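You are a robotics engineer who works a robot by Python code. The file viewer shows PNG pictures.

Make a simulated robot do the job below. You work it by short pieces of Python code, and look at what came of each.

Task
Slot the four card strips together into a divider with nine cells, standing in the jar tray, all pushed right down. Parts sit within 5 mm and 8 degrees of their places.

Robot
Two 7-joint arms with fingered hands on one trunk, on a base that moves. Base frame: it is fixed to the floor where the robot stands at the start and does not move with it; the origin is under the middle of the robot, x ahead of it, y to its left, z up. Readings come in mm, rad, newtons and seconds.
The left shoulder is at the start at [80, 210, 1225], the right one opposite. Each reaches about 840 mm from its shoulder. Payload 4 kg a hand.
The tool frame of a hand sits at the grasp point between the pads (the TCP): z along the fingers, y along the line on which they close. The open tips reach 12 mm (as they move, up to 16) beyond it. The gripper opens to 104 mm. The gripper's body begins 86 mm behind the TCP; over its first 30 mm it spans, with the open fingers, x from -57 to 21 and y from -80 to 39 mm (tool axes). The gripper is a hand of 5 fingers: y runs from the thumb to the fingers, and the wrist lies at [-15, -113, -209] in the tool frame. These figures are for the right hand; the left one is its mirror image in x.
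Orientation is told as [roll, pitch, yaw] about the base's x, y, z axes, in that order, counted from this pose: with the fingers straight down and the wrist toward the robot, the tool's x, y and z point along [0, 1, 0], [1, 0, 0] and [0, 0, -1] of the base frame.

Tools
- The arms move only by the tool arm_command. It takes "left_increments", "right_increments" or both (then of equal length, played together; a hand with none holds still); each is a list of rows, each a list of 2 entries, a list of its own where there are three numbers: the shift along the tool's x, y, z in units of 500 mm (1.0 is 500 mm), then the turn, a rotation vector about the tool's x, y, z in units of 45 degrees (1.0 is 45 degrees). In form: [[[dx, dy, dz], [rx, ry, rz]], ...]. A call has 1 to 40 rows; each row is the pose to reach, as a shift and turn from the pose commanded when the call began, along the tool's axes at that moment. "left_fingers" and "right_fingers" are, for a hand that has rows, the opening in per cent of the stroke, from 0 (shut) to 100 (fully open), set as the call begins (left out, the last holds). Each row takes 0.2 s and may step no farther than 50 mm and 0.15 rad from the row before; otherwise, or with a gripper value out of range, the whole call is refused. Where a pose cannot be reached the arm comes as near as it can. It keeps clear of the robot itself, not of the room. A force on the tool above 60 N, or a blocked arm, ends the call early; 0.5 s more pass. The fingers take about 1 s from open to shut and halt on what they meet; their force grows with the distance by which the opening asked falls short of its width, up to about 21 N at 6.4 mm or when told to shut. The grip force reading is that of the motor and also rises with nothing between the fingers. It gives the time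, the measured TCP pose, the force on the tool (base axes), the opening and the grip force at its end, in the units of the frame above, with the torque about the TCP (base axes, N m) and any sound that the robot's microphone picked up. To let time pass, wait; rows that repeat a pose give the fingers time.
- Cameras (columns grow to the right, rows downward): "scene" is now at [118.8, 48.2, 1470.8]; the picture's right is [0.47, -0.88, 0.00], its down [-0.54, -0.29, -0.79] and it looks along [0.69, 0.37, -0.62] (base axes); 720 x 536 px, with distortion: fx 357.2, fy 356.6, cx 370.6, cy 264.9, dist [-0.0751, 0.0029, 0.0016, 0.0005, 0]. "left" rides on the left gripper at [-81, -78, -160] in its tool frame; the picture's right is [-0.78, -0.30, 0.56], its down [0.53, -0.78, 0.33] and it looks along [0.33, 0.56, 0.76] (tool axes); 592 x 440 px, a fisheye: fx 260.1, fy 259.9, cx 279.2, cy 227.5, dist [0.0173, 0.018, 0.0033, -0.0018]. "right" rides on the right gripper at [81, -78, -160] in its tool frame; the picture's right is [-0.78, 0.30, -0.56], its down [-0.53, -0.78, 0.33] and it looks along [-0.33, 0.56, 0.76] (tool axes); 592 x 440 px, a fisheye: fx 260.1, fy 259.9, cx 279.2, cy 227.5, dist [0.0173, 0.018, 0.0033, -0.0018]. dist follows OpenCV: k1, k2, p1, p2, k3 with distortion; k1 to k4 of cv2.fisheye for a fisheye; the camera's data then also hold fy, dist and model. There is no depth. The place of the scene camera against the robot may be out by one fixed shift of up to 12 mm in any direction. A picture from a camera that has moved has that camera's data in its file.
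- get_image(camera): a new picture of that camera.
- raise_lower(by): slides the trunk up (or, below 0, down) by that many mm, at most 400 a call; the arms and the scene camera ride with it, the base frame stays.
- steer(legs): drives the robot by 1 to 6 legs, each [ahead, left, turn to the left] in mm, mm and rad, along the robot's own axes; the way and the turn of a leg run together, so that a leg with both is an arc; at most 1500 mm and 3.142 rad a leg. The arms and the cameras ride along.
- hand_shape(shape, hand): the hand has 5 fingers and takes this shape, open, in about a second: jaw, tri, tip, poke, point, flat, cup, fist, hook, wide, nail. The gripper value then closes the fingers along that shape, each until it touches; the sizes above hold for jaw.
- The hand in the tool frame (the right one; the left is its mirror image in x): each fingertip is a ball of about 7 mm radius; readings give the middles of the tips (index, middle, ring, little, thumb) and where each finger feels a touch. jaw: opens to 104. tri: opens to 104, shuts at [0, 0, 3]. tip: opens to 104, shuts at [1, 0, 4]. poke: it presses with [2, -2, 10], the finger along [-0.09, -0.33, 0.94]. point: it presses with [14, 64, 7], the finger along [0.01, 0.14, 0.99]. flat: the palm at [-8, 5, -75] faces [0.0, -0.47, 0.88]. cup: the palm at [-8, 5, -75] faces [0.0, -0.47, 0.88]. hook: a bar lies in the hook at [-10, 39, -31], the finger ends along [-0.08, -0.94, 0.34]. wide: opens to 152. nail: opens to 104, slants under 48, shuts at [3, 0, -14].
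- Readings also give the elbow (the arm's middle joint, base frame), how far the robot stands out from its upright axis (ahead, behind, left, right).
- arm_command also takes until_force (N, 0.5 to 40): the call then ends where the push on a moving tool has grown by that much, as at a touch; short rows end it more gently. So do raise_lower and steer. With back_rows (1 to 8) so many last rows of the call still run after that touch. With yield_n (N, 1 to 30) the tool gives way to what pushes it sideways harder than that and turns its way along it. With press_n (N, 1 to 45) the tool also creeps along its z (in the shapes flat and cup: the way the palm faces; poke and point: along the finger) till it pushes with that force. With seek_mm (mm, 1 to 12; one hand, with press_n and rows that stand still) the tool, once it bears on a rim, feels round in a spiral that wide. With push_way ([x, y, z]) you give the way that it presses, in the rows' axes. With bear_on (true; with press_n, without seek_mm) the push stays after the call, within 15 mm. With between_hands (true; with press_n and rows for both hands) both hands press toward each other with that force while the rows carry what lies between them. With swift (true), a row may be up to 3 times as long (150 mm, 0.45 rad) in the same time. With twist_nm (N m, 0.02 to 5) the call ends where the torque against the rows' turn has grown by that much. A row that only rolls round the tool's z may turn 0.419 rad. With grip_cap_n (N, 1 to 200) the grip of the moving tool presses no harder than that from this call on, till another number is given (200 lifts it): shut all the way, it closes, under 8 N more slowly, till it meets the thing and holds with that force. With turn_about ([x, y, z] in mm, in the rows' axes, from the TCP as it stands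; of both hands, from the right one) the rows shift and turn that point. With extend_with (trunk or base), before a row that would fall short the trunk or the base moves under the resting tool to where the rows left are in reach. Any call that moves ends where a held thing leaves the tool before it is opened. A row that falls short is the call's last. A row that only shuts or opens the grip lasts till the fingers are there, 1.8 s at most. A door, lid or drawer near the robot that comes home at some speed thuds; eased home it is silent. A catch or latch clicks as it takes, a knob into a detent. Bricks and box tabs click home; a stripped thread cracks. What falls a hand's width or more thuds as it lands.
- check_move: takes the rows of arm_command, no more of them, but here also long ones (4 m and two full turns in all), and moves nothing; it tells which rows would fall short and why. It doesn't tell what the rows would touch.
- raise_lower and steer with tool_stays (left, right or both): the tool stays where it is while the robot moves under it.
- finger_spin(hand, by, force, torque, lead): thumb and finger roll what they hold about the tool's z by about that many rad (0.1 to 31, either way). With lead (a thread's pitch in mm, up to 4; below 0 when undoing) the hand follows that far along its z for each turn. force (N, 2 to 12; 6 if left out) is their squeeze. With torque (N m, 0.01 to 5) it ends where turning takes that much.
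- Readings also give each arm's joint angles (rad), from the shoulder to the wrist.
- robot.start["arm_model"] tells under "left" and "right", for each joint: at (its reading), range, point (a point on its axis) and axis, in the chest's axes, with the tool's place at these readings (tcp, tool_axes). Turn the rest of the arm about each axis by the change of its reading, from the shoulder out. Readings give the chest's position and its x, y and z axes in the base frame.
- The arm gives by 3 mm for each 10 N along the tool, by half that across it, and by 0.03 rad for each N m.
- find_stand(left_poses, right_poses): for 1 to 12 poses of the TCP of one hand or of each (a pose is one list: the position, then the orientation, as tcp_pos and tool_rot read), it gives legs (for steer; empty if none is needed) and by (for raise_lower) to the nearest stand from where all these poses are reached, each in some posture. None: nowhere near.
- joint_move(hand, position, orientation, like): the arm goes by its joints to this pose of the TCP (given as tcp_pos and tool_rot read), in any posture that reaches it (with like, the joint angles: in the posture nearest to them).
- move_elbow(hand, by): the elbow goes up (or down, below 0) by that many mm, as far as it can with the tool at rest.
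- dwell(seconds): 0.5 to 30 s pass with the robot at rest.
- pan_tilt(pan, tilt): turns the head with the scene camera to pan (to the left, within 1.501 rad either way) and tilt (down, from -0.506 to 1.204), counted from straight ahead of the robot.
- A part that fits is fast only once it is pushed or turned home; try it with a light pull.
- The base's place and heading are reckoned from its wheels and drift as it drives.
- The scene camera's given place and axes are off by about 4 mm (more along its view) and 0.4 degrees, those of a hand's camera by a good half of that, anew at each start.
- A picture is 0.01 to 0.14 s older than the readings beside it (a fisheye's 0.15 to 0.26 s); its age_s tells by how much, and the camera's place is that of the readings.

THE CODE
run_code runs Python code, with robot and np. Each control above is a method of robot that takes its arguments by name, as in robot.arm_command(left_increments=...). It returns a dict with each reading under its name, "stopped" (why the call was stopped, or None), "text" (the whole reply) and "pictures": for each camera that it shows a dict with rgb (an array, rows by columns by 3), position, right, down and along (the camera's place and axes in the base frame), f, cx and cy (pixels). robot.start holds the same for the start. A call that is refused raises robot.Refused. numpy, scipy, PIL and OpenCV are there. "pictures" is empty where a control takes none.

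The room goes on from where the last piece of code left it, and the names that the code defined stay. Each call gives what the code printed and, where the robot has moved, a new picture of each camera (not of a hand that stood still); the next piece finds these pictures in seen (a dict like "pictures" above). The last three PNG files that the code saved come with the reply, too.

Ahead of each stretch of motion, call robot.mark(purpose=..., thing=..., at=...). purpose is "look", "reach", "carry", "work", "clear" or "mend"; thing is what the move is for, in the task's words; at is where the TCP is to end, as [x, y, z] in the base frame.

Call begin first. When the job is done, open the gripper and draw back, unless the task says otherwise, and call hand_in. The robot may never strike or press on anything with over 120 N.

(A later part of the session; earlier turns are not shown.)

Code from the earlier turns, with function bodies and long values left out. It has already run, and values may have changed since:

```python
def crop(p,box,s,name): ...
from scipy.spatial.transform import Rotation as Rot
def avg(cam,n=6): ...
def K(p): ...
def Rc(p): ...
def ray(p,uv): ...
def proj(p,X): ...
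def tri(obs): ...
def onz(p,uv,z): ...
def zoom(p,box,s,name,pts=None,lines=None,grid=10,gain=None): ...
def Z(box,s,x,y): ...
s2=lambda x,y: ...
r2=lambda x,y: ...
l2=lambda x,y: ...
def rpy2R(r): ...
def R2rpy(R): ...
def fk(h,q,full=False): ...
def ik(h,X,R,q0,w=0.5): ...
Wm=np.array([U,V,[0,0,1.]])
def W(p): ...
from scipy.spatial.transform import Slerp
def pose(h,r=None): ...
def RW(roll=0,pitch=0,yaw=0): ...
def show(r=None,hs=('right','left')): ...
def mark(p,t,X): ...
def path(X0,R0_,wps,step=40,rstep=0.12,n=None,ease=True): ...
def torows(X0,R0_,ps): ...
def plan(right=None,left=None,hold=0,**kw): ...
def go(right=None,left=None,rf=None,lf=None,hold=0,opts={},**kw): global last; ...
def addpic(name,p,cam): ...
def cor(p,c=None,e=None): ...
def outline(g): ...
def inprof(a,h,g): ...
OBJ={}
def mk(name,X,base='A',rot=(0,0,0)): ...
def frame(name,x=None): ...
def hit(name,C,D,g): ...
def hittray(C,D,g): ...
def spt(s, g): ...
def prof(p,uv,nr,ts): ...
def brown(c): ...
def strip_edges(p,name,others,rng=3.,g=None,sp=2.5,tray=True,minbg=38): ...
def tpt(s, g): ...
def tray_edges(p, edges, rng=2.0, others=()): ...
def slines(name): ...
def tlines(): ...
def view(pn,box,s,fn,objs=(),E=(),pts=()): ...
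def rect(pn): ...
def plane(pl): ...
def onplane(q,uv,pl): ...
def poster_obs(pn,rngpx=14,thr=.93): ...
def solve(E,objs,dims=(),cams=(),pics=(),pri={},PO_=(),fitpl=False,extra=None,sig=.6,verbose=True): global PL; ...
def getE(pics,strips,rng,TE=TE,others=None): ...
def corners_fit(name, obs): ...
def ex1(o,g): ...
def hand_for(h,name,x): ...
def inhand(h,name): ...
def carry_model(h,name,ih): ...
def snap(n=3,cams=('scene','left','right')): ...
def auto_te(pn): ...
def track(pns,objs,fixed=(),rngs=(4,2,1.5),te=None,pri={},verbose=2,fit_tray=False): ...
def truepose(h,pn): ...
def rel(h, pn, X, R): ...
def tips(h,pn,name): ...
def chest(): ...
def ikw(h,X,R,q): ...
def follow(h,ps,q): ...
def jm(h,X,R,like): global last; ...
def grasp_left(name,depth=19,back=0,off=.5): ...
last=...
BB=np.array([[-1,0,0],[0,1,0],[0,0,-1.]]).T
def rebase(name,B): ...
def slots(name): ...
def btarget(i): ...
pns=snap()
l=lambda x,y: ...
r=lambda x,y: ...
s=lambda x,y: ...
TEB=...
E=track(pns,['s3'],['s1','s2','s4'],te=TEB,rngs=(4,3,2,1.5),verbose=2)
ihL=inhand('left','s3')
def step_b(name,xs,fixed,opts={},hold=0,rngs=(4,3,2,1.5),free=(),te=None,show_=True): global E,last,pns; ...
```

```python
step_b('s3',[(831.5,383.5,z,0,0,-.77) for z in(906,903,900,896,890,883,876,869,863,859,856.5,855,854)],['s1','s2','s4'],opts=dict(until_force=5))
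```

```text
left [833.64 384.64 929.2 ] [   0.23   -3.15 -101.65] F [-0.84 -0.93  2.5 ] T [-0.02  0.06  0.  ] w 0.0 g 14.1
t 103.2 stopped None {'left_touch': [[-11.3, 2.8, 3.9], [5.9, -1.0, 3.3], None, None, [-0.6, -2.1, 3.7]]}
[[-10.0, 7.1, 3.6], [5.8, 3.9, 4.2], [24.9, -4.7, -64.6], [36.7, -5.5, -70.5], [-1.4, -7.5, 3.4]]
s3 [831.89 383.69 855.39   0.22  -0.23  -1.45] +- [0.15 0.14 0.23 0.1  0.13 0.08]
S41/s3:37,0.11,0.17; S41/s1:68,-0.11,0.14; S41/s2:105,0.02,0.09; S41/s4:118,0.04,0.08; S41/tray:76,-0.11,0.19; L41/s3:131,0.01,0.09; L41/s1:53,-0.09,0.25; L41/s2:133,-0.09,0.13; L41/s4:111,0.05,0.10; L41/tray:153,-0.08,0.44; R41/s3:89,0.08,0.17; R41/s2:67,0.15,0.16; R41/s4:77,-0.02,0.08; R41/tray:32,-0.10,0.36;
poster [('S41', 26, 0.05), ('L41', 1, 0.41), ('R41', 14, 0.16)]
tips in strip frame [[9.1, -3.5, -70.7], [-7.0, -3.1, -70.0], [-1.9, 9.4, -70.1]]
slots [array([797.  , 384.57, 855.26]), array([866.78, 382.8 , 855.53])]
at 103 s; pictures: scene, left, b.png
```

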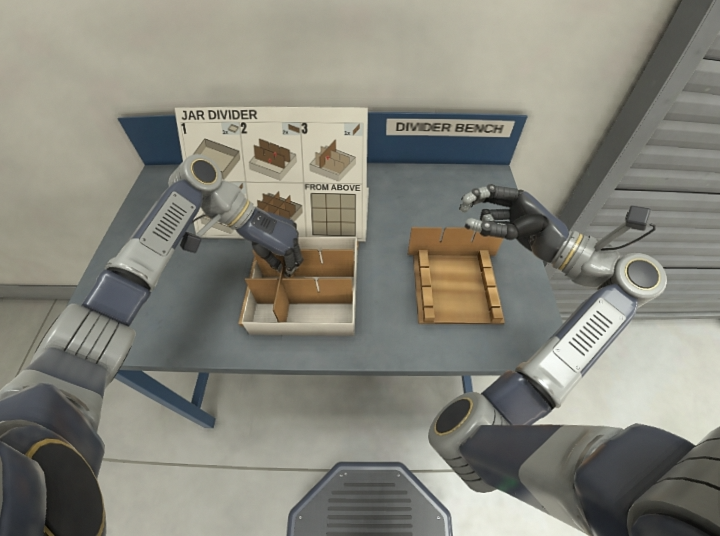

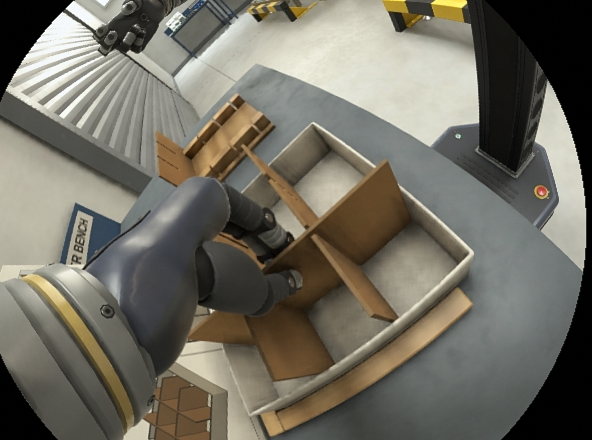

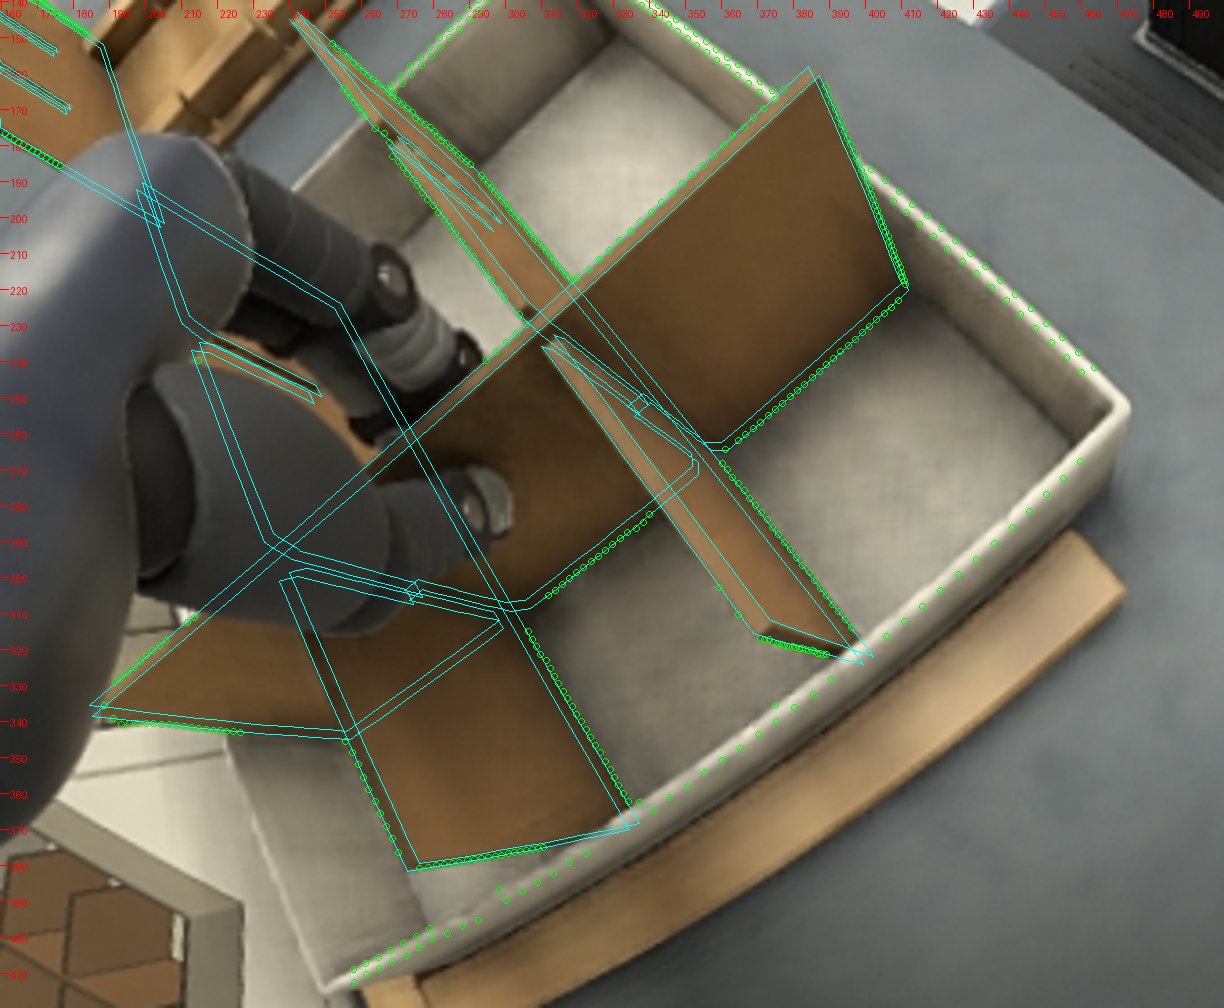

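```python
X,R=pose('left'); mark('clear','third card strip',X+[0,0,60])
last=robot.arm_command(left_increments=torows(X,R,[(X,R),(X,R),(X+[0,0,8],R),(X+[0,0,28],R),(X+[0,0,60],R)]),left_fingers=28); show(last,['left'])
pns=snap()
E=track(pns,['s3','s1','s2'],['s4'],te=TEB,rngs=(3,2,1.5),verbose=1)
X,R=pose('left'); Rm=Slerp([0,1],Rot.from_matrix([R,RW(-90,0,0)]))(.3).as_matrix()
wl=[((820,360,1080),Rm),((790,290,1140),RW(-90,0,0))]
wr=[((870,25,1080),RW(35,0,0)),((924.8,20,1005),RW(0,0,-.3)),((924.8,20,970),RW(0,0,-.3))]
print(robot.check_move(**plan(right=wr,left=wl))['text'])
print(follow('right',path(*pose('right'),wr),np.array(last['right_joint angles']))[:3])
mark('reach','fourth card strip',(924.8,20,935))
go(right=wr,left=wl,lf=30); print(last['right_joint angles'],Wm@np.array(last['right_elbow']),last['left_joint angles'])
pns=snap()
E=track(pns,['s3','s1','s2'],['s4'],te={'R':[],'L':[],'S':TEB['S']},rngs=(3,2,1.5),verbose=2); print(truepose('right',pns[2])[0])
view(pns[0],(230,225,370,345),8,'b.png',[],[])
```

```text
left [832.17 384.47 988.2 ] [   0.11   -3.15 -101.65] F [-0.26 -0.25  0.2 ] T [0.03 0.   0.01] w 29.8 g 0.1
t 105.8 stopped None {}
s3 [831.18 383.44 855.03   0.1    0.31  -1.46] +- [0.22 0.14 0.25 0.1  0.14 0.07]
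s1 [866.46 347.86 950.38   0.16  -0.24   0.05] +- [0.43 0.18 0.69 0.36 0.14 0.18]
s2 [796.23 349.09 951.94   0.43  -0.22   0.35] +- [0.17 0.23 0.47 0.31 0.1  0.06]
S42/s3:39,0.22,0.22; S42/s1:89,-0.04,0.12; S42/s2:106,-0.02,0.08; S42/s4:118,0.02,0.05; S42/tray:79,-0.16,0.22; L42/s3:147,0.02,0.09; L42/s1:104,-0.01,0.08; L42/s2:144,-0.02,0.09; L42/s4:81,0.14,0.15; L42/tray:190,-0.18,0.38; R42/s3:101,0.09,0.15; R42/s2:70,0.22,0.22; R42/s4:78,-0.02,0.06; R42/tray:34,-0.32,0.36;
poster [('S42', 26, 0.06), ('L42', 3, 0.19), ('R42', 14, 0.13)]
every row is in reach
left fingertips at the last pose, as now bent (base frame): [[724.0, 464.0, 1149.0], [725.0, 465.0, 1131.0], [683.0, 516.0, 1115.0], [681.0, 522.0, 1104.0], [682.0, 456.0, 1140.0]]
right fingertips at the last pose, as now bent (base frame): [[913.0, 248.0, 967.0], [917.0, 231.0, 967.0], [895.0, 209.0, 1026.0], [896.0, 198.0, 1033.0], [876.0, 230.0, 969.0]]
(array([ 0.44,  0.7 , -0.72,  1.37,  0.27, -1.28,  0.31]), np.float64(0.001138965995914646), np.float64(0.28101777910152803))
right [924.58  22.09 971.  ] [ 0.46 -0.4  -0.06] F [ 0.33 -0.8   0.1 ] T [0.04 0.01 0.01] w 26.6 g 0.1
left [ 790.76  288.42 1140.3 ] [-90.24   0.    -0.18] F [0.53 0.49 0.1 ] T [-0.03 -0.02  0.01] w 31.5 g 0.1
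t 111.4 stopped None {}
[-0.199, 0.6, 0.283, 1.389, -0.103, -1.312, -0.094] [ 540.09   34.79 1047.3 ] [0.913, 0.171, -0.726, 1.784, 1.52, -1.112, 0.38]
s3 [830.88 383.41 855.07   0.15   0.96  -1.43] +- [1.29 0.28 0.99 0.2  0.56 0.2 ]
s1 [867.17 348.04 949.7    0.1   -0.65   0.04] +- [1.28 0.35 1.72 0.61 0.51 0.49]
s2 [796.24 349.21 950.23   0.4   -0.83   0.37] +- [1.43 0.42 2.21 0.86 0.32 0.51]
S43 [-0.51 -0.21 -0.06 -0.    0.04  0.  ] +- [0.72 0.77 0.44 0.06 0.05 0.02]
L43 [ 1.06  1.72 -0.01  0.03 -0.02 -0.07] +- [0.52 0.57 0.41 0.07 0.07 0.07]
R43 [ 0.09 -0.88  0.01 -0.03  0.01 -0.01] +- [0.31 0.32 0.33 0.07 0.08 0.04]
S43/s3:57,0.08,0.11; S43/s1:95,-0.03,0.08; S43/s2:112,-0.00,0.05; S43/s4:96,0.02,0.08; S43/tray:78,-0.09,0.15; L43/s3:67,0.04,0.08; L43/s1:37,-0.02,0.10; R43/s4:88,0.05,0.15;
poster [('S43', 27, 0.06), ('L43', 21, 0.09), ('R43', 4, 0.05)]
[925.21  22.41 971.34]
at 111 s; pictures: scene, right, left, b.png
```

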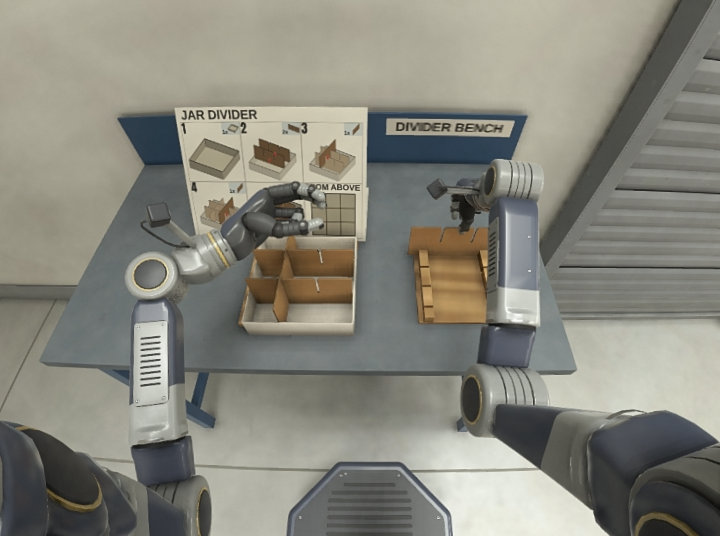

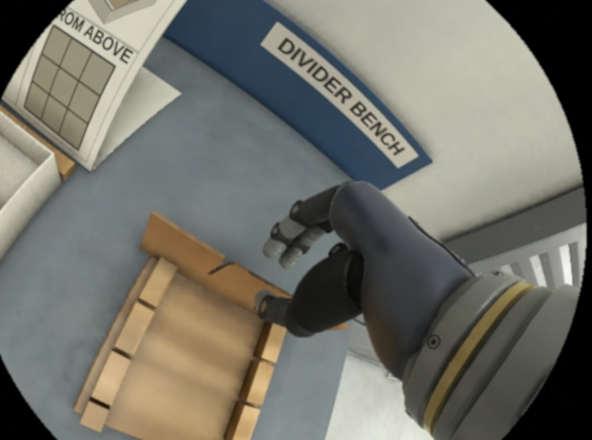

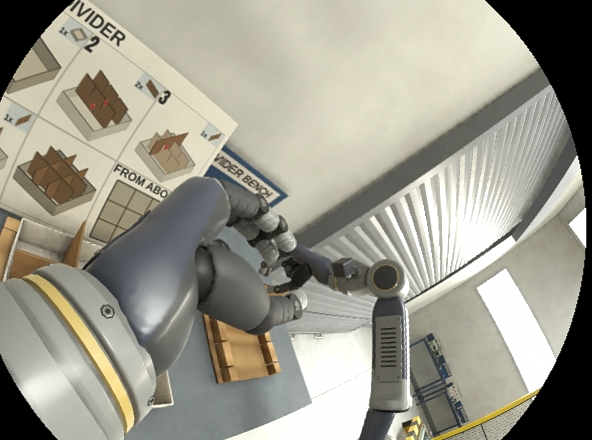

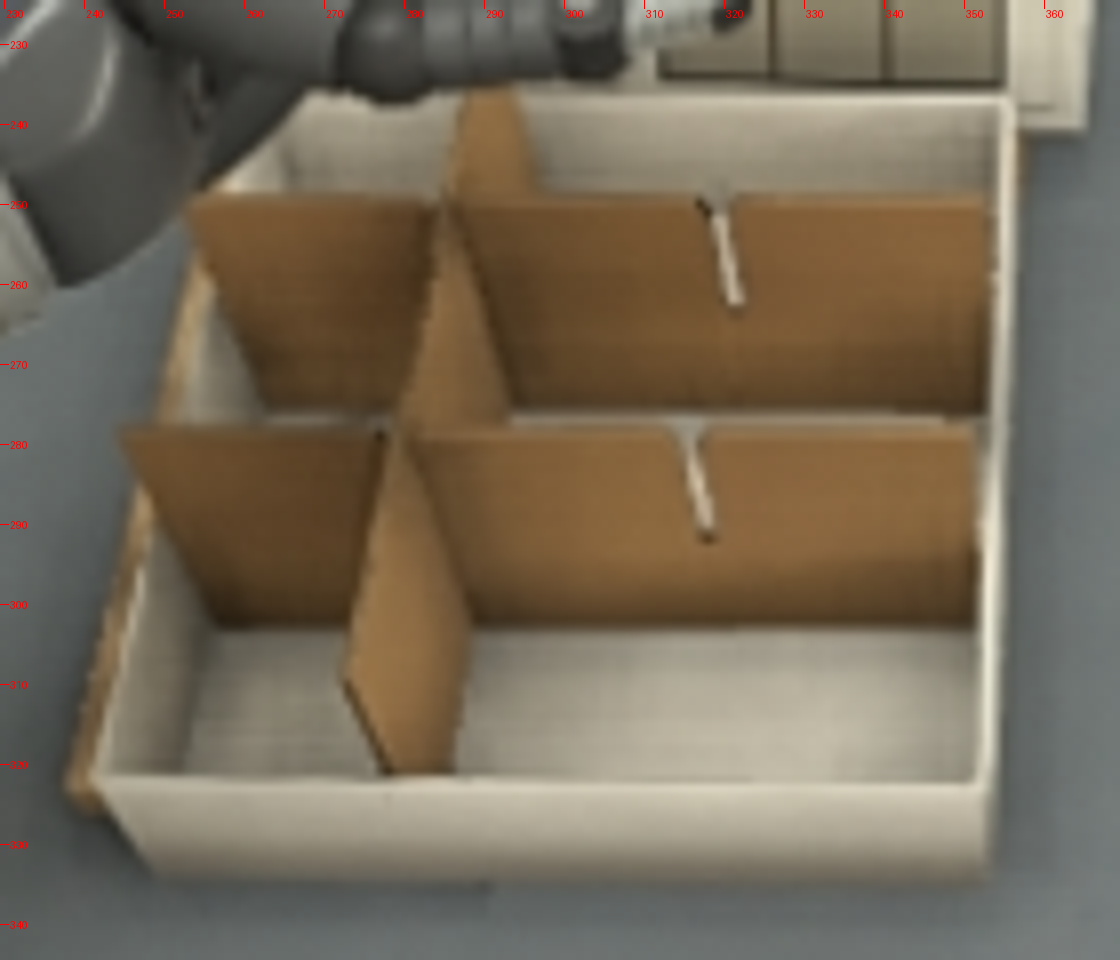

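```python
OBJ['s1']['x']=np.array([866.7,347.95,950.5,0,-.4,.05]); OBJ['s2']['x']=np.array([796.25,349.1,950.9,0,-.4,.35]); OBJ['s3']['x']=np.array([831.2,383.44,855.3,0,0,-1.45])
go(right=[rel('right',pns[2],(924.9,19.9,935),RW(0,0,-.3))],step=20)
last=robot.arm_command(right_increments=[[[0,0,0],[0,0,0]]],right_fingers=1,grip_cap_n=12); show(last,['right']); print(last['right_fingertips'])
tc=last.get('right_touch'); assert tc and all(tc[i] is not None for i in(0,1,4))
ihR=inhand('right','s4')
X,R=pose('right')
mark('carry','fourth card strip',(790,110,1140))
go(right=[(X+[0,0,30],R)],step=10); print(last['right_fingertips'])
assert last['stopped'] is None
wp=[((915,20,1010),RW(3,0,0)),((860,30,1100),RW(45,0,0)),((790,110,1140),RW(90,0,0))]
ps=path(*pose('right'),wp); print([round((np.array([[a,0,z] for a in(-103,103) for z in(-20,76)])@R_.T+X_)[:,2].min()) for X_,R_ in ps])
q,e,m,P=follow('right',ps,np.array(last['right_joint angles'])); print(q,e,m,P[3])
ck=robot.check_move(**plan(right=wp))['text']; print(ck)
if m>.05 and q[2]<1.8 and 'every row is in reach' in ck:
    go(right=wp); print(last['right_joint angles'],last['right_fingertips'])
    carry_model('right','s4',ihR); pns=snap()
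    E=track(pns,['s4'],['s1','s2','s3'],te={'R':[],'L':[],'S':TEB['S']},rngs=(10,7,4,2,1.5),verbose=2)
    view(pns[0],(250,100,480,300),5,'a.png',['s4'],E)
    view(pns[2],(100,150,400,400),3.5,'c.png',['s4'],E)
```

```text
right [924.96  20.67 933.9 ] [-0.06  0.11 -0.58] F [ 0.43  0.51 -0.1 ] T [-0.01  0.01  0.04] w 26.6 g 0.0
t 112.6 stopped None {}
right [925.03  20.96 934.3 ] [-0.23  0.11 -0.47] F [0.34 0.13 0.5 ] T [ 0.03 -0.07  0.04] w 0.1 g 12.1
t 114.3 stopped None {'left_mean force': [0.06, 0.24, -0.01], 'right_mean force': [-0.04, 0.06, 0.11], 'right_touch': [[8.1, 0.4, 4.1], [-8.8, 0.7, 4.4], None, None, [0.0, -2.8, 2.3]]}
[[8.2, 5.0, 3.4], [-8.0, 5.5, 4.1], [-25.1, -7.1, -60.1], [-36.4, -8.1, -66.5], [-0.5, -7.9, 2.1]]
right [924.84  20.59 965.  ] [-0.17  0.17 -0.64] F [ 0.34  0.13 -0.1 ] T [ 0.01 -0.01  0.  ] w 0.5 g 12.1
t 115.6 stopped None {'right_touch': [[7.6, 0.5, 2.6], [-9.0, -0.1, 2.9], None, None, [0.2, -2.6, 3.4]]}
[[8.1, 5.0, 3.9], [-8.0, 5.5, 4.1], [-24.4, -5.0, -65.4], [-37.1, -5.5, -70.7], [-0.5, -7.9, 2.1]]
[904, 926, 937, 944, 951, 956, 961, 966, 971, 977, 983, 991, 999, 1007, 1016, 1026, 1033, 1037]
[ 0.3   0.16  0.04  1.76  1.46 -1.28  0.36] 0.0007573418293613252 0.3028657872860172 [ 416.3    -7.45 1005.49]
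every row is in reach
right fingertips at the last pose, as now bent (base frame): [[749.0, 293.0, 1148.0], [748.0, 293.0, 1131.0], [755.0, 223.0, 1115.0], [756.0, 219.0, 1103.0], [736.0, 288.0, 1140.0]]
right [ 789.33  108.94 1139.4 ] [89.73  0.11  0.34] F [ 0.7   0.35 -0.2 ] T [ 0.01 -0.01  0.04] w 0.9 g 12.3
t 119.6 stopped None {'right_touch': [[7.0, 1.1, 3.1], [-8.7, -0.1, 3.6], None, None, [-0.9, -2.9, 2.8]]}
[-0.632, 0.339, 1.189, 1.756, 1.241, -1.571, 0.298] [[8.1, 5.0, 3.9], [-9.3, 4.1, 4.1], [-25.5, -4.6, -66.1], [-37.2, -5.5, -70.6], [-0.5, -7.9, 2.1]]
s4 [ 791.46   88.01 1139.52   88.09    6.57    0.3 ] +- [0.24 0.22 0.29 0.08 0.08 0.08]
S44 [ 0.97 -1.33 -0.25 -0.09 -0.06 -0.01] +- [0.6  0.64 0.42 0.05 0.05 0.02]
L44 [ 0.32  2.37 -0.54 -0.    0.03 -0.01] +- [0.39 0.33 0.24 0.04 0.06 0.04]
R44 [ 0.92 -0.34 -0.81  0.    0.31 -0.07] +- [0.44 0.37 0.27 0.04 0.05 0.04]
S44/s4:139,-0.15,0.15; S44/s1:94,-0.00,0.08; S44/s2:110,0.05,0.08; S44/s3:71,0.24,0.26; S44/tray:75,-0.08,0.18; L44/s4:218,0.26,0.28; L44/s1:45,-0.15,0.17; L44/s2:3,-1.11,1.11; L44/s3:67,0.02,0.10; R44/s4:195,0.09,0.16; R44/s2:79,0.23,0.23; R44/s3:79,0.18,0.26;
poster [('S44', 27, 0.05), ('L44', 22, 0.1), ('R44', 8, 0.11)]
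at 120 s; pictures: scene, right, a.png, c.png
```

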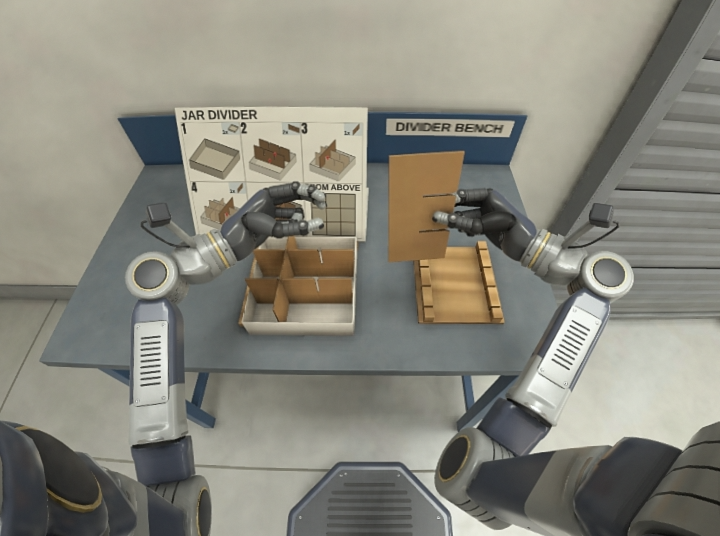

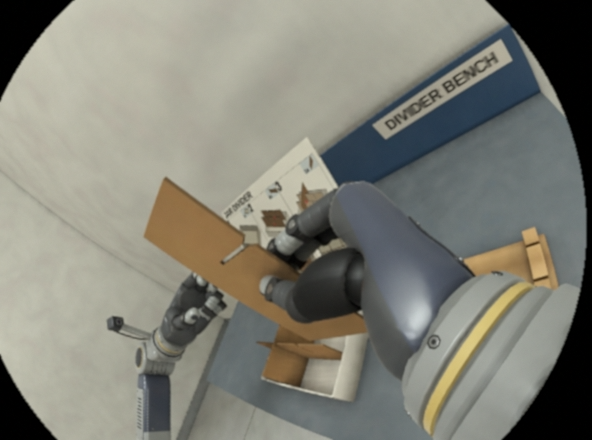

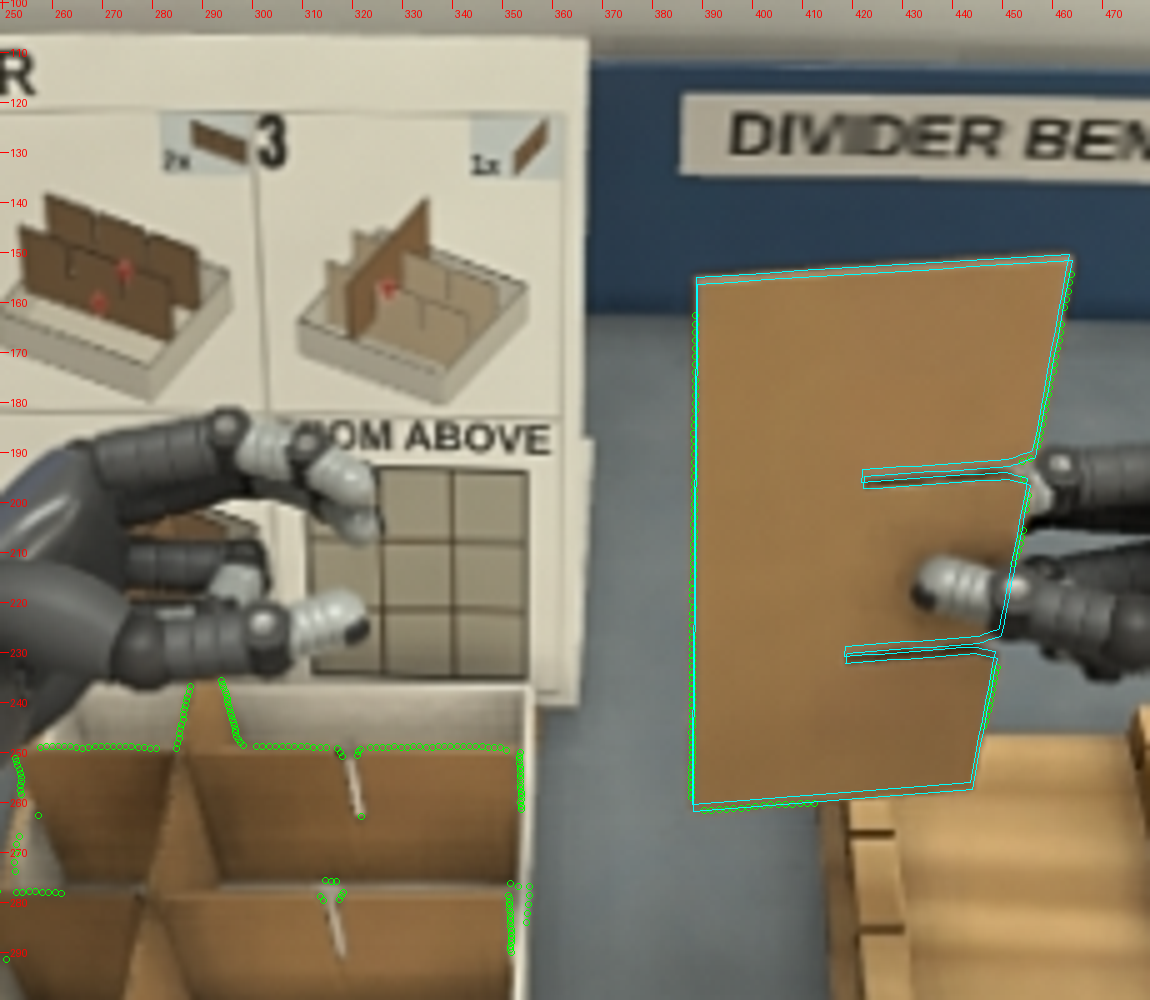

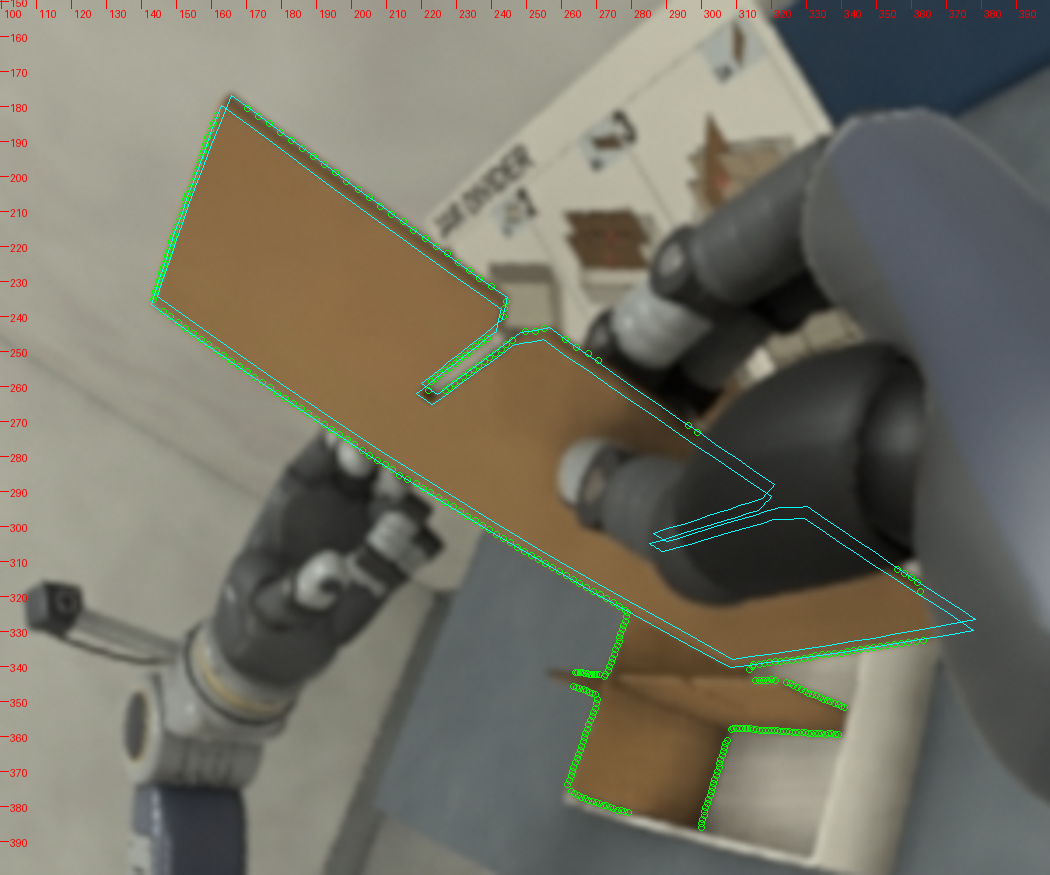

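```python
TH={'R':[],'L':[],'S':TEB['S']}
wp=[rel('left',pns[1],*grasp_left('s4',back=50,off=0)),rel('left',pns[1],*grasp_left('s4',off=0))]
mark('reach','fourth card strip',wp[-1][0])
go(left=wp,step=30)
pns=snap()
E=track(pns,['s4'],['s1','s2','s3'],te=TH,rngs=(3,2,1.5),verbose=1); tips('left',pns[1],'s4')
Xt,Rt=truepose('left',pns[1]); err=np.linalg.norm(Xt-grasp_left('s4',off=0)[0]); print('err',err); assert err<3.5
last=robot.arm_command(left_increments=[[[0,0,0],[0,0,0]]]*2,left_fingers=1,grip_cap_n=14); show(last); print(last['left_fingertips'])
tc=last.get('left_touch')
if tc and all(tc[i] is not None for i in(0,1,4)) and last['left_gripper_force']>8:
    X,R=pose('right'); mark('clear','fourth card strip',X-R[:,2]*50)
    last=robot.arm_command(right_increments=torows(X,R,[(X,R),(X,R),(X-R[:,2]*10,R),(X-R[:,2]*30,R),(X-R[:,2]*50,R)]),right_fingers=24); show(last); print(last['left_fingertips'])
    pns=snap()
    E=track(pns,['s4'],['s1','s2','s3'],te=TH,rngs=(8,6,4,2,1.5),verbose=1); tips('left',pns[1],'s4'); ihL=inhand('left','s4'); print(ihL)
```

```text
left [ 786.93  163.97 1136.7 ] [-91.67   3.95   4.4 ] F [0.31 0.03 0.1 ] T [ 0.05 -0.    0.  ] w 31.5 g 0.0
t 121.3 stopped None {'right_touch': [[9.0, 0.2, 3.1], [-8.5, 0.2, 2.7], None, None, [-1.1, -2.5, 2.6]]}
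s4 [ 791.27   87.91 1140.44   88.66    6.3     0.36] +- [0.23 0.21 0.29 0.07 0.08 0.08]
S45/s4:122,-0.10,0.12; S45/s1:50,-0.14,0.25; S45/s2:73,0.02,0.09; S45/s3:67,0.21,0.25; S45/tray:57,-0.16,0.28; L45/s4:116,0.02,0.09; L45/s1:105,0.00,0.14; L45/s3:24,-0.26,0.29; R45/s4:188,0.05,0.11; R45/s2:82,0.13,0.14; R45/s3:81,0.11,0.18;
poster [('S45', 31, 0.06), ('L45', 14, 0.09), ('R45', 8, 0.14)]
tips in strip frame [[4.7, -20.9, -72.8], [-12.5, -22.4, -72.3], [-3.5, 23.4, -73.6]]
err 3.7603027847450803
Traceback (most recent call last):
  File "code63", line 8, in <module>
    Xt,Rt=truepose('left',pns[1]); err=np.linalg.norm(Xt-grasp_left('s4',off=0)[0]); print('err',err); assert err<3.5
                                                                                                              ^^^^^^^
AssertionError
at 121 s; pictures: scene, left
```

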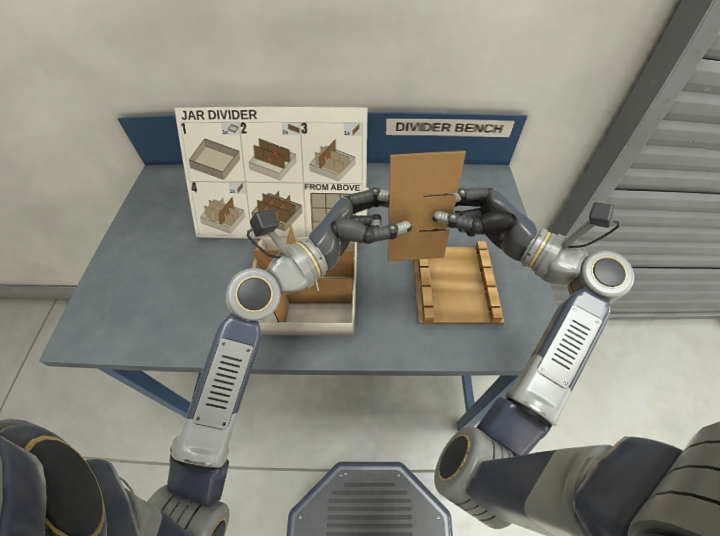

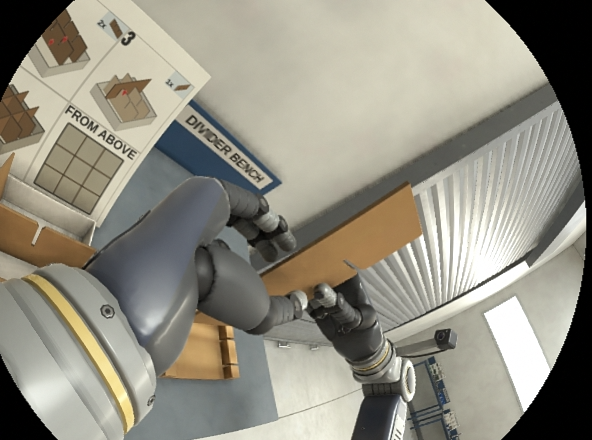

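```python
last=robot.arm_command(left_increments=[[[0,0,0],[0,0,0]]]*2,left_fingers=1,grip_cap_n=14); show(last); print(last['left_fingertips'])
tc=last.get('left_touch')
if tc and all(tc[i] is not None for i in(0,1,4)) and last['left_gripper_force']>8:
    X,R=pose('right'); mark('clear','fourth card strip',X-R[:,2]*50)
    last=robot.arm_command(right_increments=torows(X,R,[(X,R),(X,R),(X-R[:,2]*10,R),(X-R[:,2]*30,R),(X-R[:,2]*50,R)]),right_fingers=24); show(last); print(last['left_fingertips'])
    pns=snap()
    E=track(pns,['s4'],['s1','s2','s3'],te=TH,rngs=(8,6,4,2,1.5),verbose=1); tips('left',pns[1],'s4'); ihL=inhand('left','s4'); print(ihL)
```

```text
right [ 789.51  108.38 1139.7 ] [89.73  0.11  0.34] F [ 0.05  0.19 -0.2 ] T [ 0.01 -0.    0.  ] w 0.9 g 11.7
left [ 786.53  164.47 1136.7 ] [-91.56   4.01   4.4 ] F [-0.51  0.02  0.9 ] T [ 0.02 -0.    0.02] w 0.0 g 13.8
t 123.2 stopped None {'left_mean force': [-0.2, -0.21, -0.19], 'left_touch': [[-8.2, 0.6, 3.2], [8.4, 0.7, 4.6], None, None, [0.0, -2.3, 3.1]], 'right_mean force': [0.04, -0.21, 0.16], 'right_touch': [[8.4, 0.8, 3.3], [-8.5, 0.1, 3.8], None, None, [-0.9, -2.6, 3.8]]}
[[-7.8, 6.2, 3.9], [8.5, 4.8, 4.3], [25.0, -7.2, -59.4], [35.8, -8.0, -65.0], [0.1, -7.6, 3.2]]
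right [ 791.99   58.88 1139.7 ] [89.73  0.11  0.34] F [-0.05  0.22 -0.1 ] T [ 0.01 -0.   -0.01] w 25.7 g 0.2
left [ 786.66  164.13 1136.7 ] [-91.56   4.01   4.4 ] F [-0.01  0.41 -0.6 ] T [-0.02  0.    0.01] w 0.0 g 14.1
t 125.5 stopped None {'left_touch': [[-8.6, 1.7, 3.4], [6.7, 0.5, 4.5], None, None, [0.5, -2.2, 3.0]]}
[[-8.1, 6.2, 3.7], [8.5, 4.8, 4.3], [24.5, -4.7, -65.4], [36.6, -5.6, -71.1], [-1.2, -6.7, 2.9]]
s4 [ 789.3    87.62 1140.77   88.05    9.25   -6.02] +- [0.22 0.21 0.28 0.08 0.08 0.07]
S46/s4:134,-0.15,0.15; S46/s1:50,-0.06,0.17; S46/s2:73,0.02,0.14; S46/s3:67,0.20,0.21; S46/tray:54,-0.07,0.18; L46/s4:181,0.04,0.10; L46/s1:108,0.04,0.15; L46/s3:24,-0.26,0.27; R46/s4:181,0.06,0.11; R46/s2:58,0.03,0.06; R46/s3:90,0.13,0.18;
poster [('S46', 31, 0.08), ('L46', 14, 0.09), ('R46', 14, 0.12)]
tips in strip frame [[5.5, -3.6, -72.7], [-11.2, -4.0, -72.0], [-2.7, 8.5, -73.0]]
(array([-1.75, -3.52, 76.57]), array([[-0.99, -0.1 ,  0.  ],
       [ 0.1 , -0.99, -0.04],
       [ 0.01, -0.04,  1.  ]]))
at 125 s; pictures: scene, right, left
```

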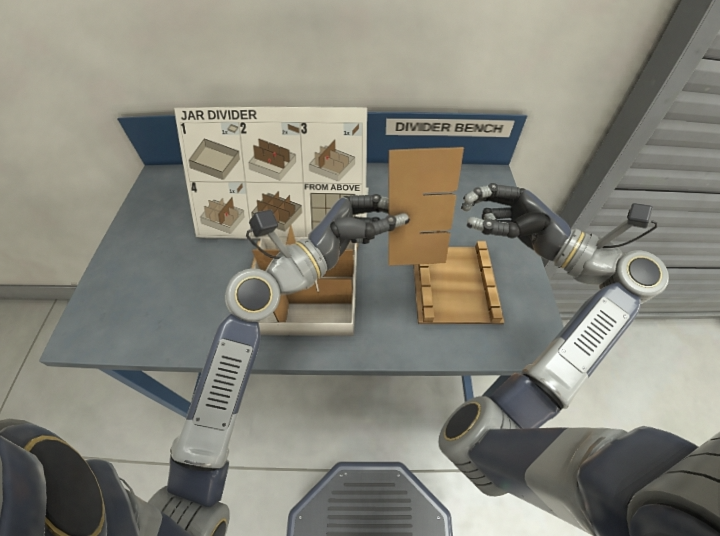

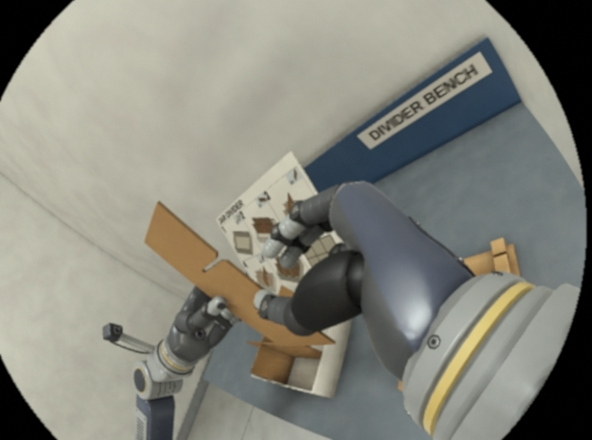

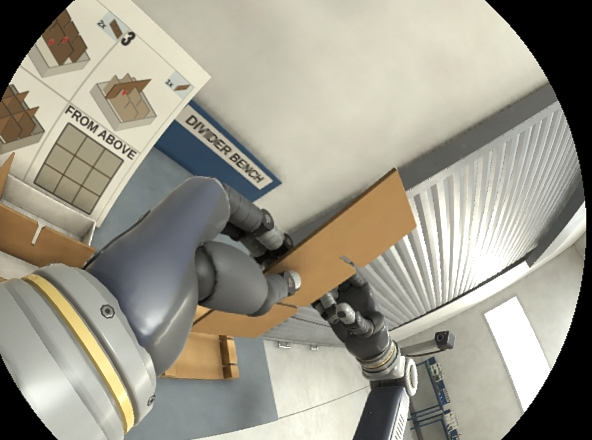

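```python
rebase('s4',BB)
u,v,yw,sp=btarget(1); print(u,v,yw,sp)
w2=hand_for('left','s4',(u,v,1020,0,0,yw)); w3=hand_for('left','s4',(u,v,968,0,0,yw)); print(w3[0],np.degrees(R2rpy(w3[1])))
X,R=pose('left'); Rm=Slerp([0,1],Rot.from_matrix([R,w2[1]]))(.55).as_matrix()
wp=[((810,255,1140),Rm),w2,w3]
ck=robot.check_move(**plan(left=wp))['text']; print(ck); assert 'every row is in reach' in ck
mark('carry','fourth card strip',w3[0]-[0,0,112])
go(left=wp); print(last['left_joint angles'],last['left_fingertips'])
carry_model('left','s4',ihL); pns=snap()
E=track(pns,['s4'],['s1','s2','s3'],te=TEB,rngs=(12,9,6,4,2,1.5),verbose=2); tips('left',pns[1],'s4'); print(slots('s4'))
view(pns[1],(160,140,520,420),3.4,'b.png',['s4','s3','s1','s2'],E)
view(pns[0],(220,170,380,345),6,'a.png',['s4'],E)
```

```text
831.5968192144514 313.62622399628054 -0.9381437377191905 70.27783379289399
[ 833.55  312.95 1044.64] [ -0.2   -2.3  -96.78]
every row is in reach
left fingertips at the last pose, as now bent (base frame): [[733.0, 491.0, 1042.0], [748.0, 494.0, 1042.0], [764.0, 508.0, 1110.0], [776.0, 511.0, 1116.0], [738.0, 505.0, 1042.0]]
left [ 832.95  314.31 1045.8 ] [ -0.23  -2.41 -96.78] F [-0.05  0.22  0.6 ] T [0.02 0.03 0.  ] w 0.0 g 13.8
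t 130.9 stopped None {'left_touch': [[-9.1, 2.1, 2.8], [8.9, 0.6, 3.2], None, None, [-0.1, -2.5, 3.3]]}
[0.536, 1.103, -1.033, 1.201, 1.564, -1.58, -1.152] [[-8.4, 7.2, 4.4], [9.3, 4.9, 4.5], [24.5, -4.7, -65.4], [36.6, -5.6, -71.1], [0.3, -6.9, 3.5]]
s4 [831.36 315.56 970.51   1.     0.26  -0.48] +- [0.12 0.11 0.21 0.09 0.09 0.07]
S47 [-1.35 -0.35 -0.38 -0.03  0.08  0.02] +- [0.63 0.75 0.46 0.06 0.05 0.03]
L47 [-1.99  0.18 -2.87 -0.03  0.    0.04] +- [0.26 0.28 0.22 0.05 0.05 0.04]
R47 [ 2.05  0.93 -0.97 -0.01  0.02  0.04] +- [0.61 0.62 0.37 0.06 0.06 0.05]
S47/s4:37,0.20,0.27; S47/s1:88,0.01,0.09; S47/s2:106,0.07,0.12; S47/s3:90,0.16,0.18; S47/tray:78,-0.12,0.19; L47/s4:195,0.01,0.08; L47/s1:144,-0.03,0.11; L47/s2:144,-0.02,0.09; L47/s3:168,0.08,0.14; L47/tray:138,-0.25,0.38; R47/s4:137,-0.02,0.14; R47/s2:52,0.21,0.21; R47/s3:49,-0.17,0.19; R47/tray:30,-0.05,0.34;
poster [('S47', 16, 0.09), ('L47', 3, 0.26), ('R47', 9, 0.12)]
tips in strip frame [[7.0, -5.1, -74.5], [-10.8, -4.7, -74.3], [-3.2, 8.0, -74.6]]
[array([796.46, 315.85, 970.67]), array([866.26, 315.27, 970.35])]
at 131 s; pictures: scene, left, b.png, a.png
```

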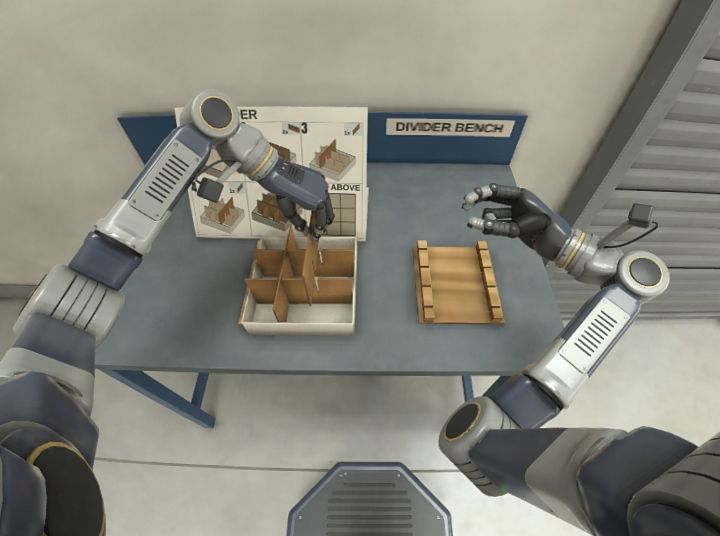

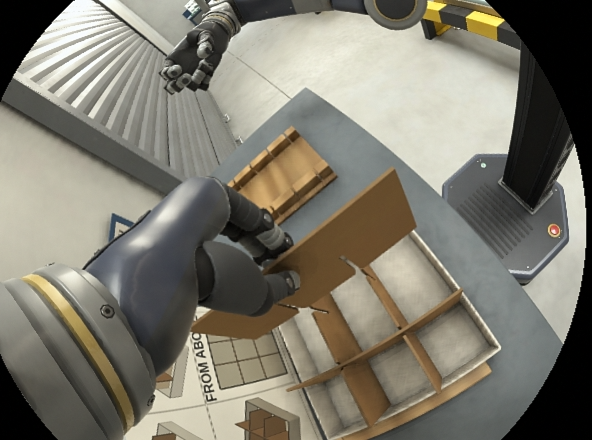

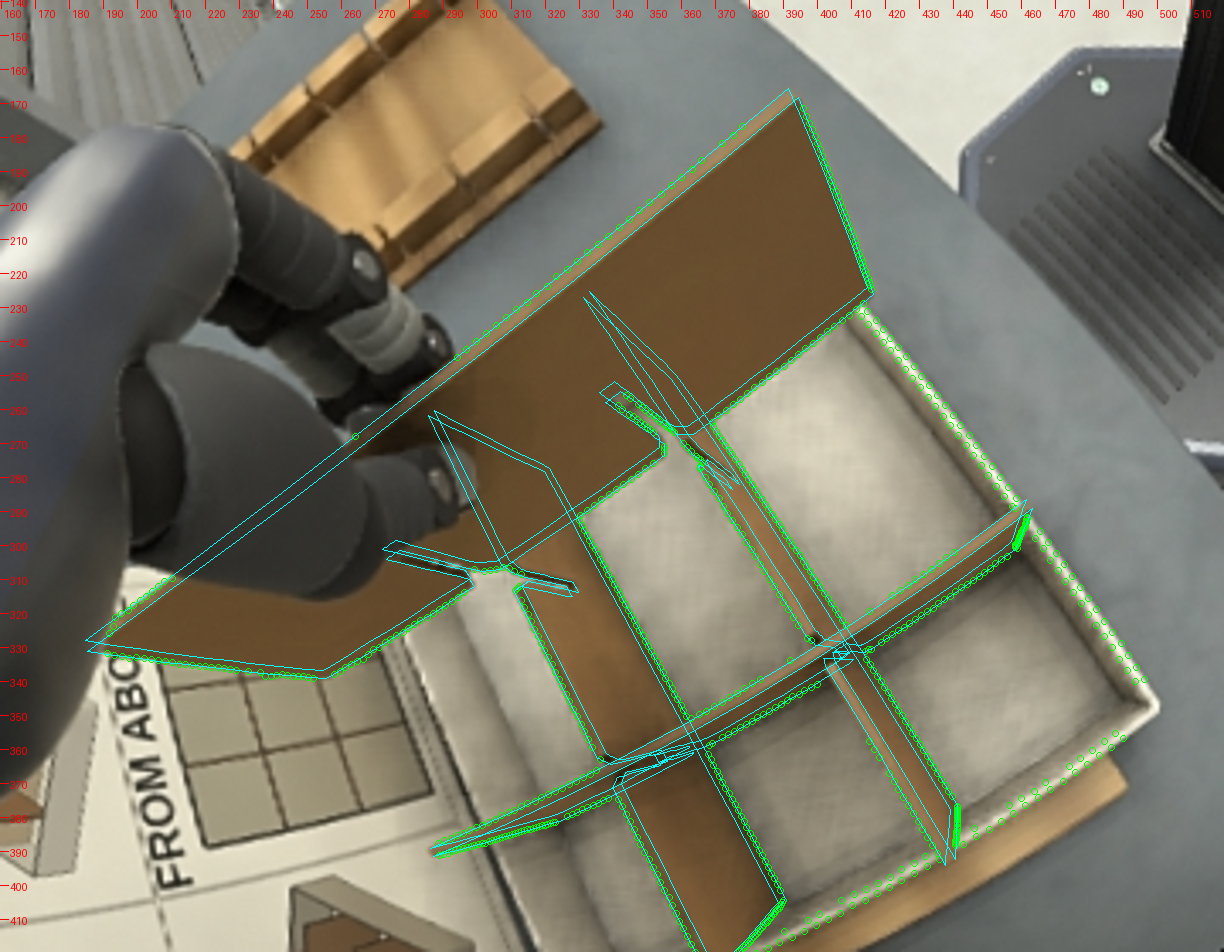

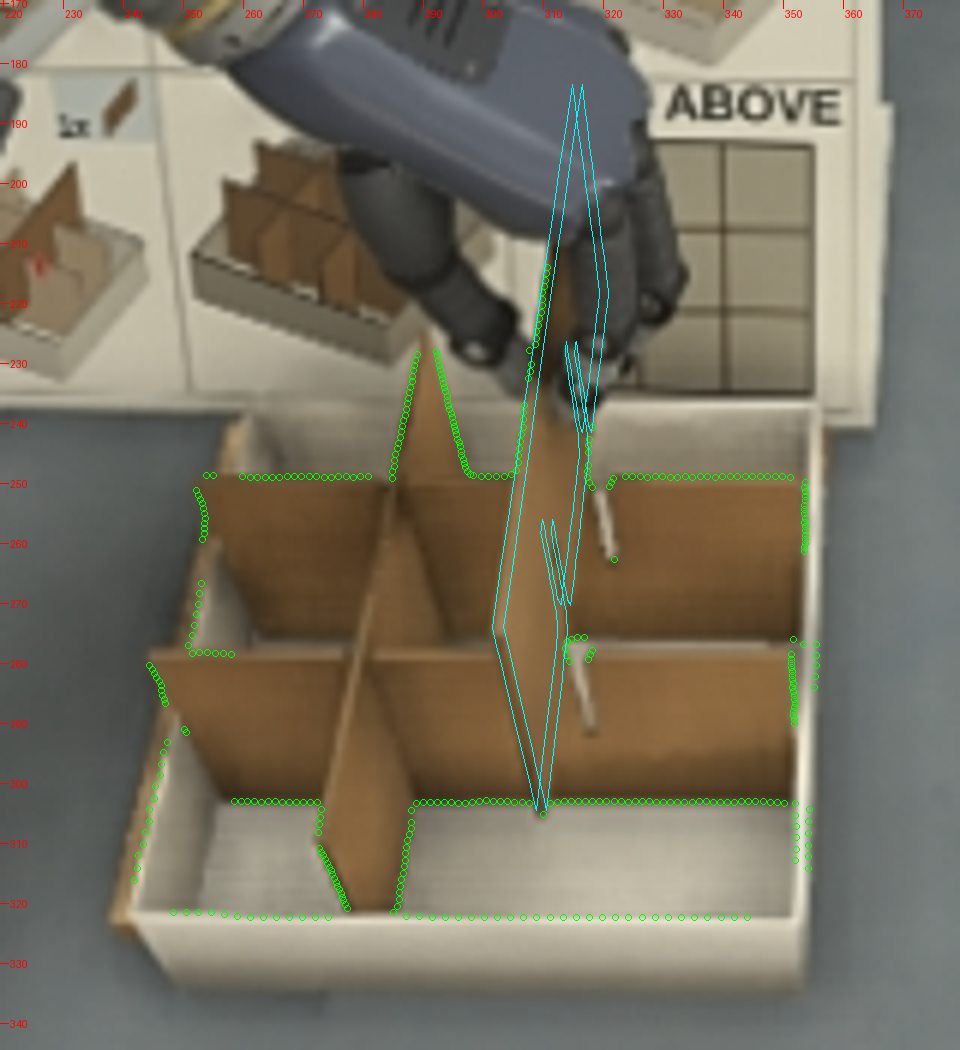

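```python
mark('work','fourth card strip',pose('left')[0]-[0,0,115])
step_b('s4',[(831.5,314.5,966,.5,.1,-.7)]+[(831.5,313.6,z,0,0,-.94) for z in(960,955,950,944,938,931,924,917,912,909)],['s1','s2','s3'],opts=dict(until_force=2.5))
```

```text
left [834.2  313.09 982.9 ] [ -0.17  -3.27 -97.12] F [ 0.3  -0.48 -0.4 ] T [0.02 0.04 0.03] w 0.0 g 14.2
t 133.9 stopped None {'left_touch': [[-10.4, 2.3, 2.7], [7.4, 0.0, 3.8], None, None, [0.4, -1.8, 3.6]]}
[[-9.5, 6.0, 3.3], [9.3, 4.9, 4.5], [24.5, -4.7, -65.4], [36.6, -5.6, -71.1], [0.3, -6.9, 3.5]]
s4 [830.61 312.94 906.38  -0.12   0.87  -3.03] +- [0.13 0.1  0.22 0.09 0.11 0.07]
S48/s4:45,0.03,0.12; S48/s1:74,0.07,0.24; S48/s2:92,0.03,0.06; S48/s3:63,0.26,0.29; S48/tray:79,-0.14,0.17; L48/s4:159,-0.02,0.10; L48/s1:104,-0.06,0.33; L48/s2:140,-0.04,0.10; L48/s3:176,0.07,0.10; L48/tray:100,-0.16,0.56; R48/s4:97,-0.07,0.20; R48/s2:52,0.20,0.21; R48/s3:44,0.02,0.06; R48/tray:30,-0.02,0.37;
poster [('S48', 20, 0.05), ('L48', 2, 0.59), ('R48', 12, 0.12)]
tips in strip frame [[6.3, -3.4, -74.3], [-12.5, -3.7, -73.3], [-4.4, 8.7, -73.5]]
slots [array([795.76, 314.78, 906.91]), array([865.46, 311.1 , 905.86])]
at 134 s; pictures: scene, left, b.png
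```

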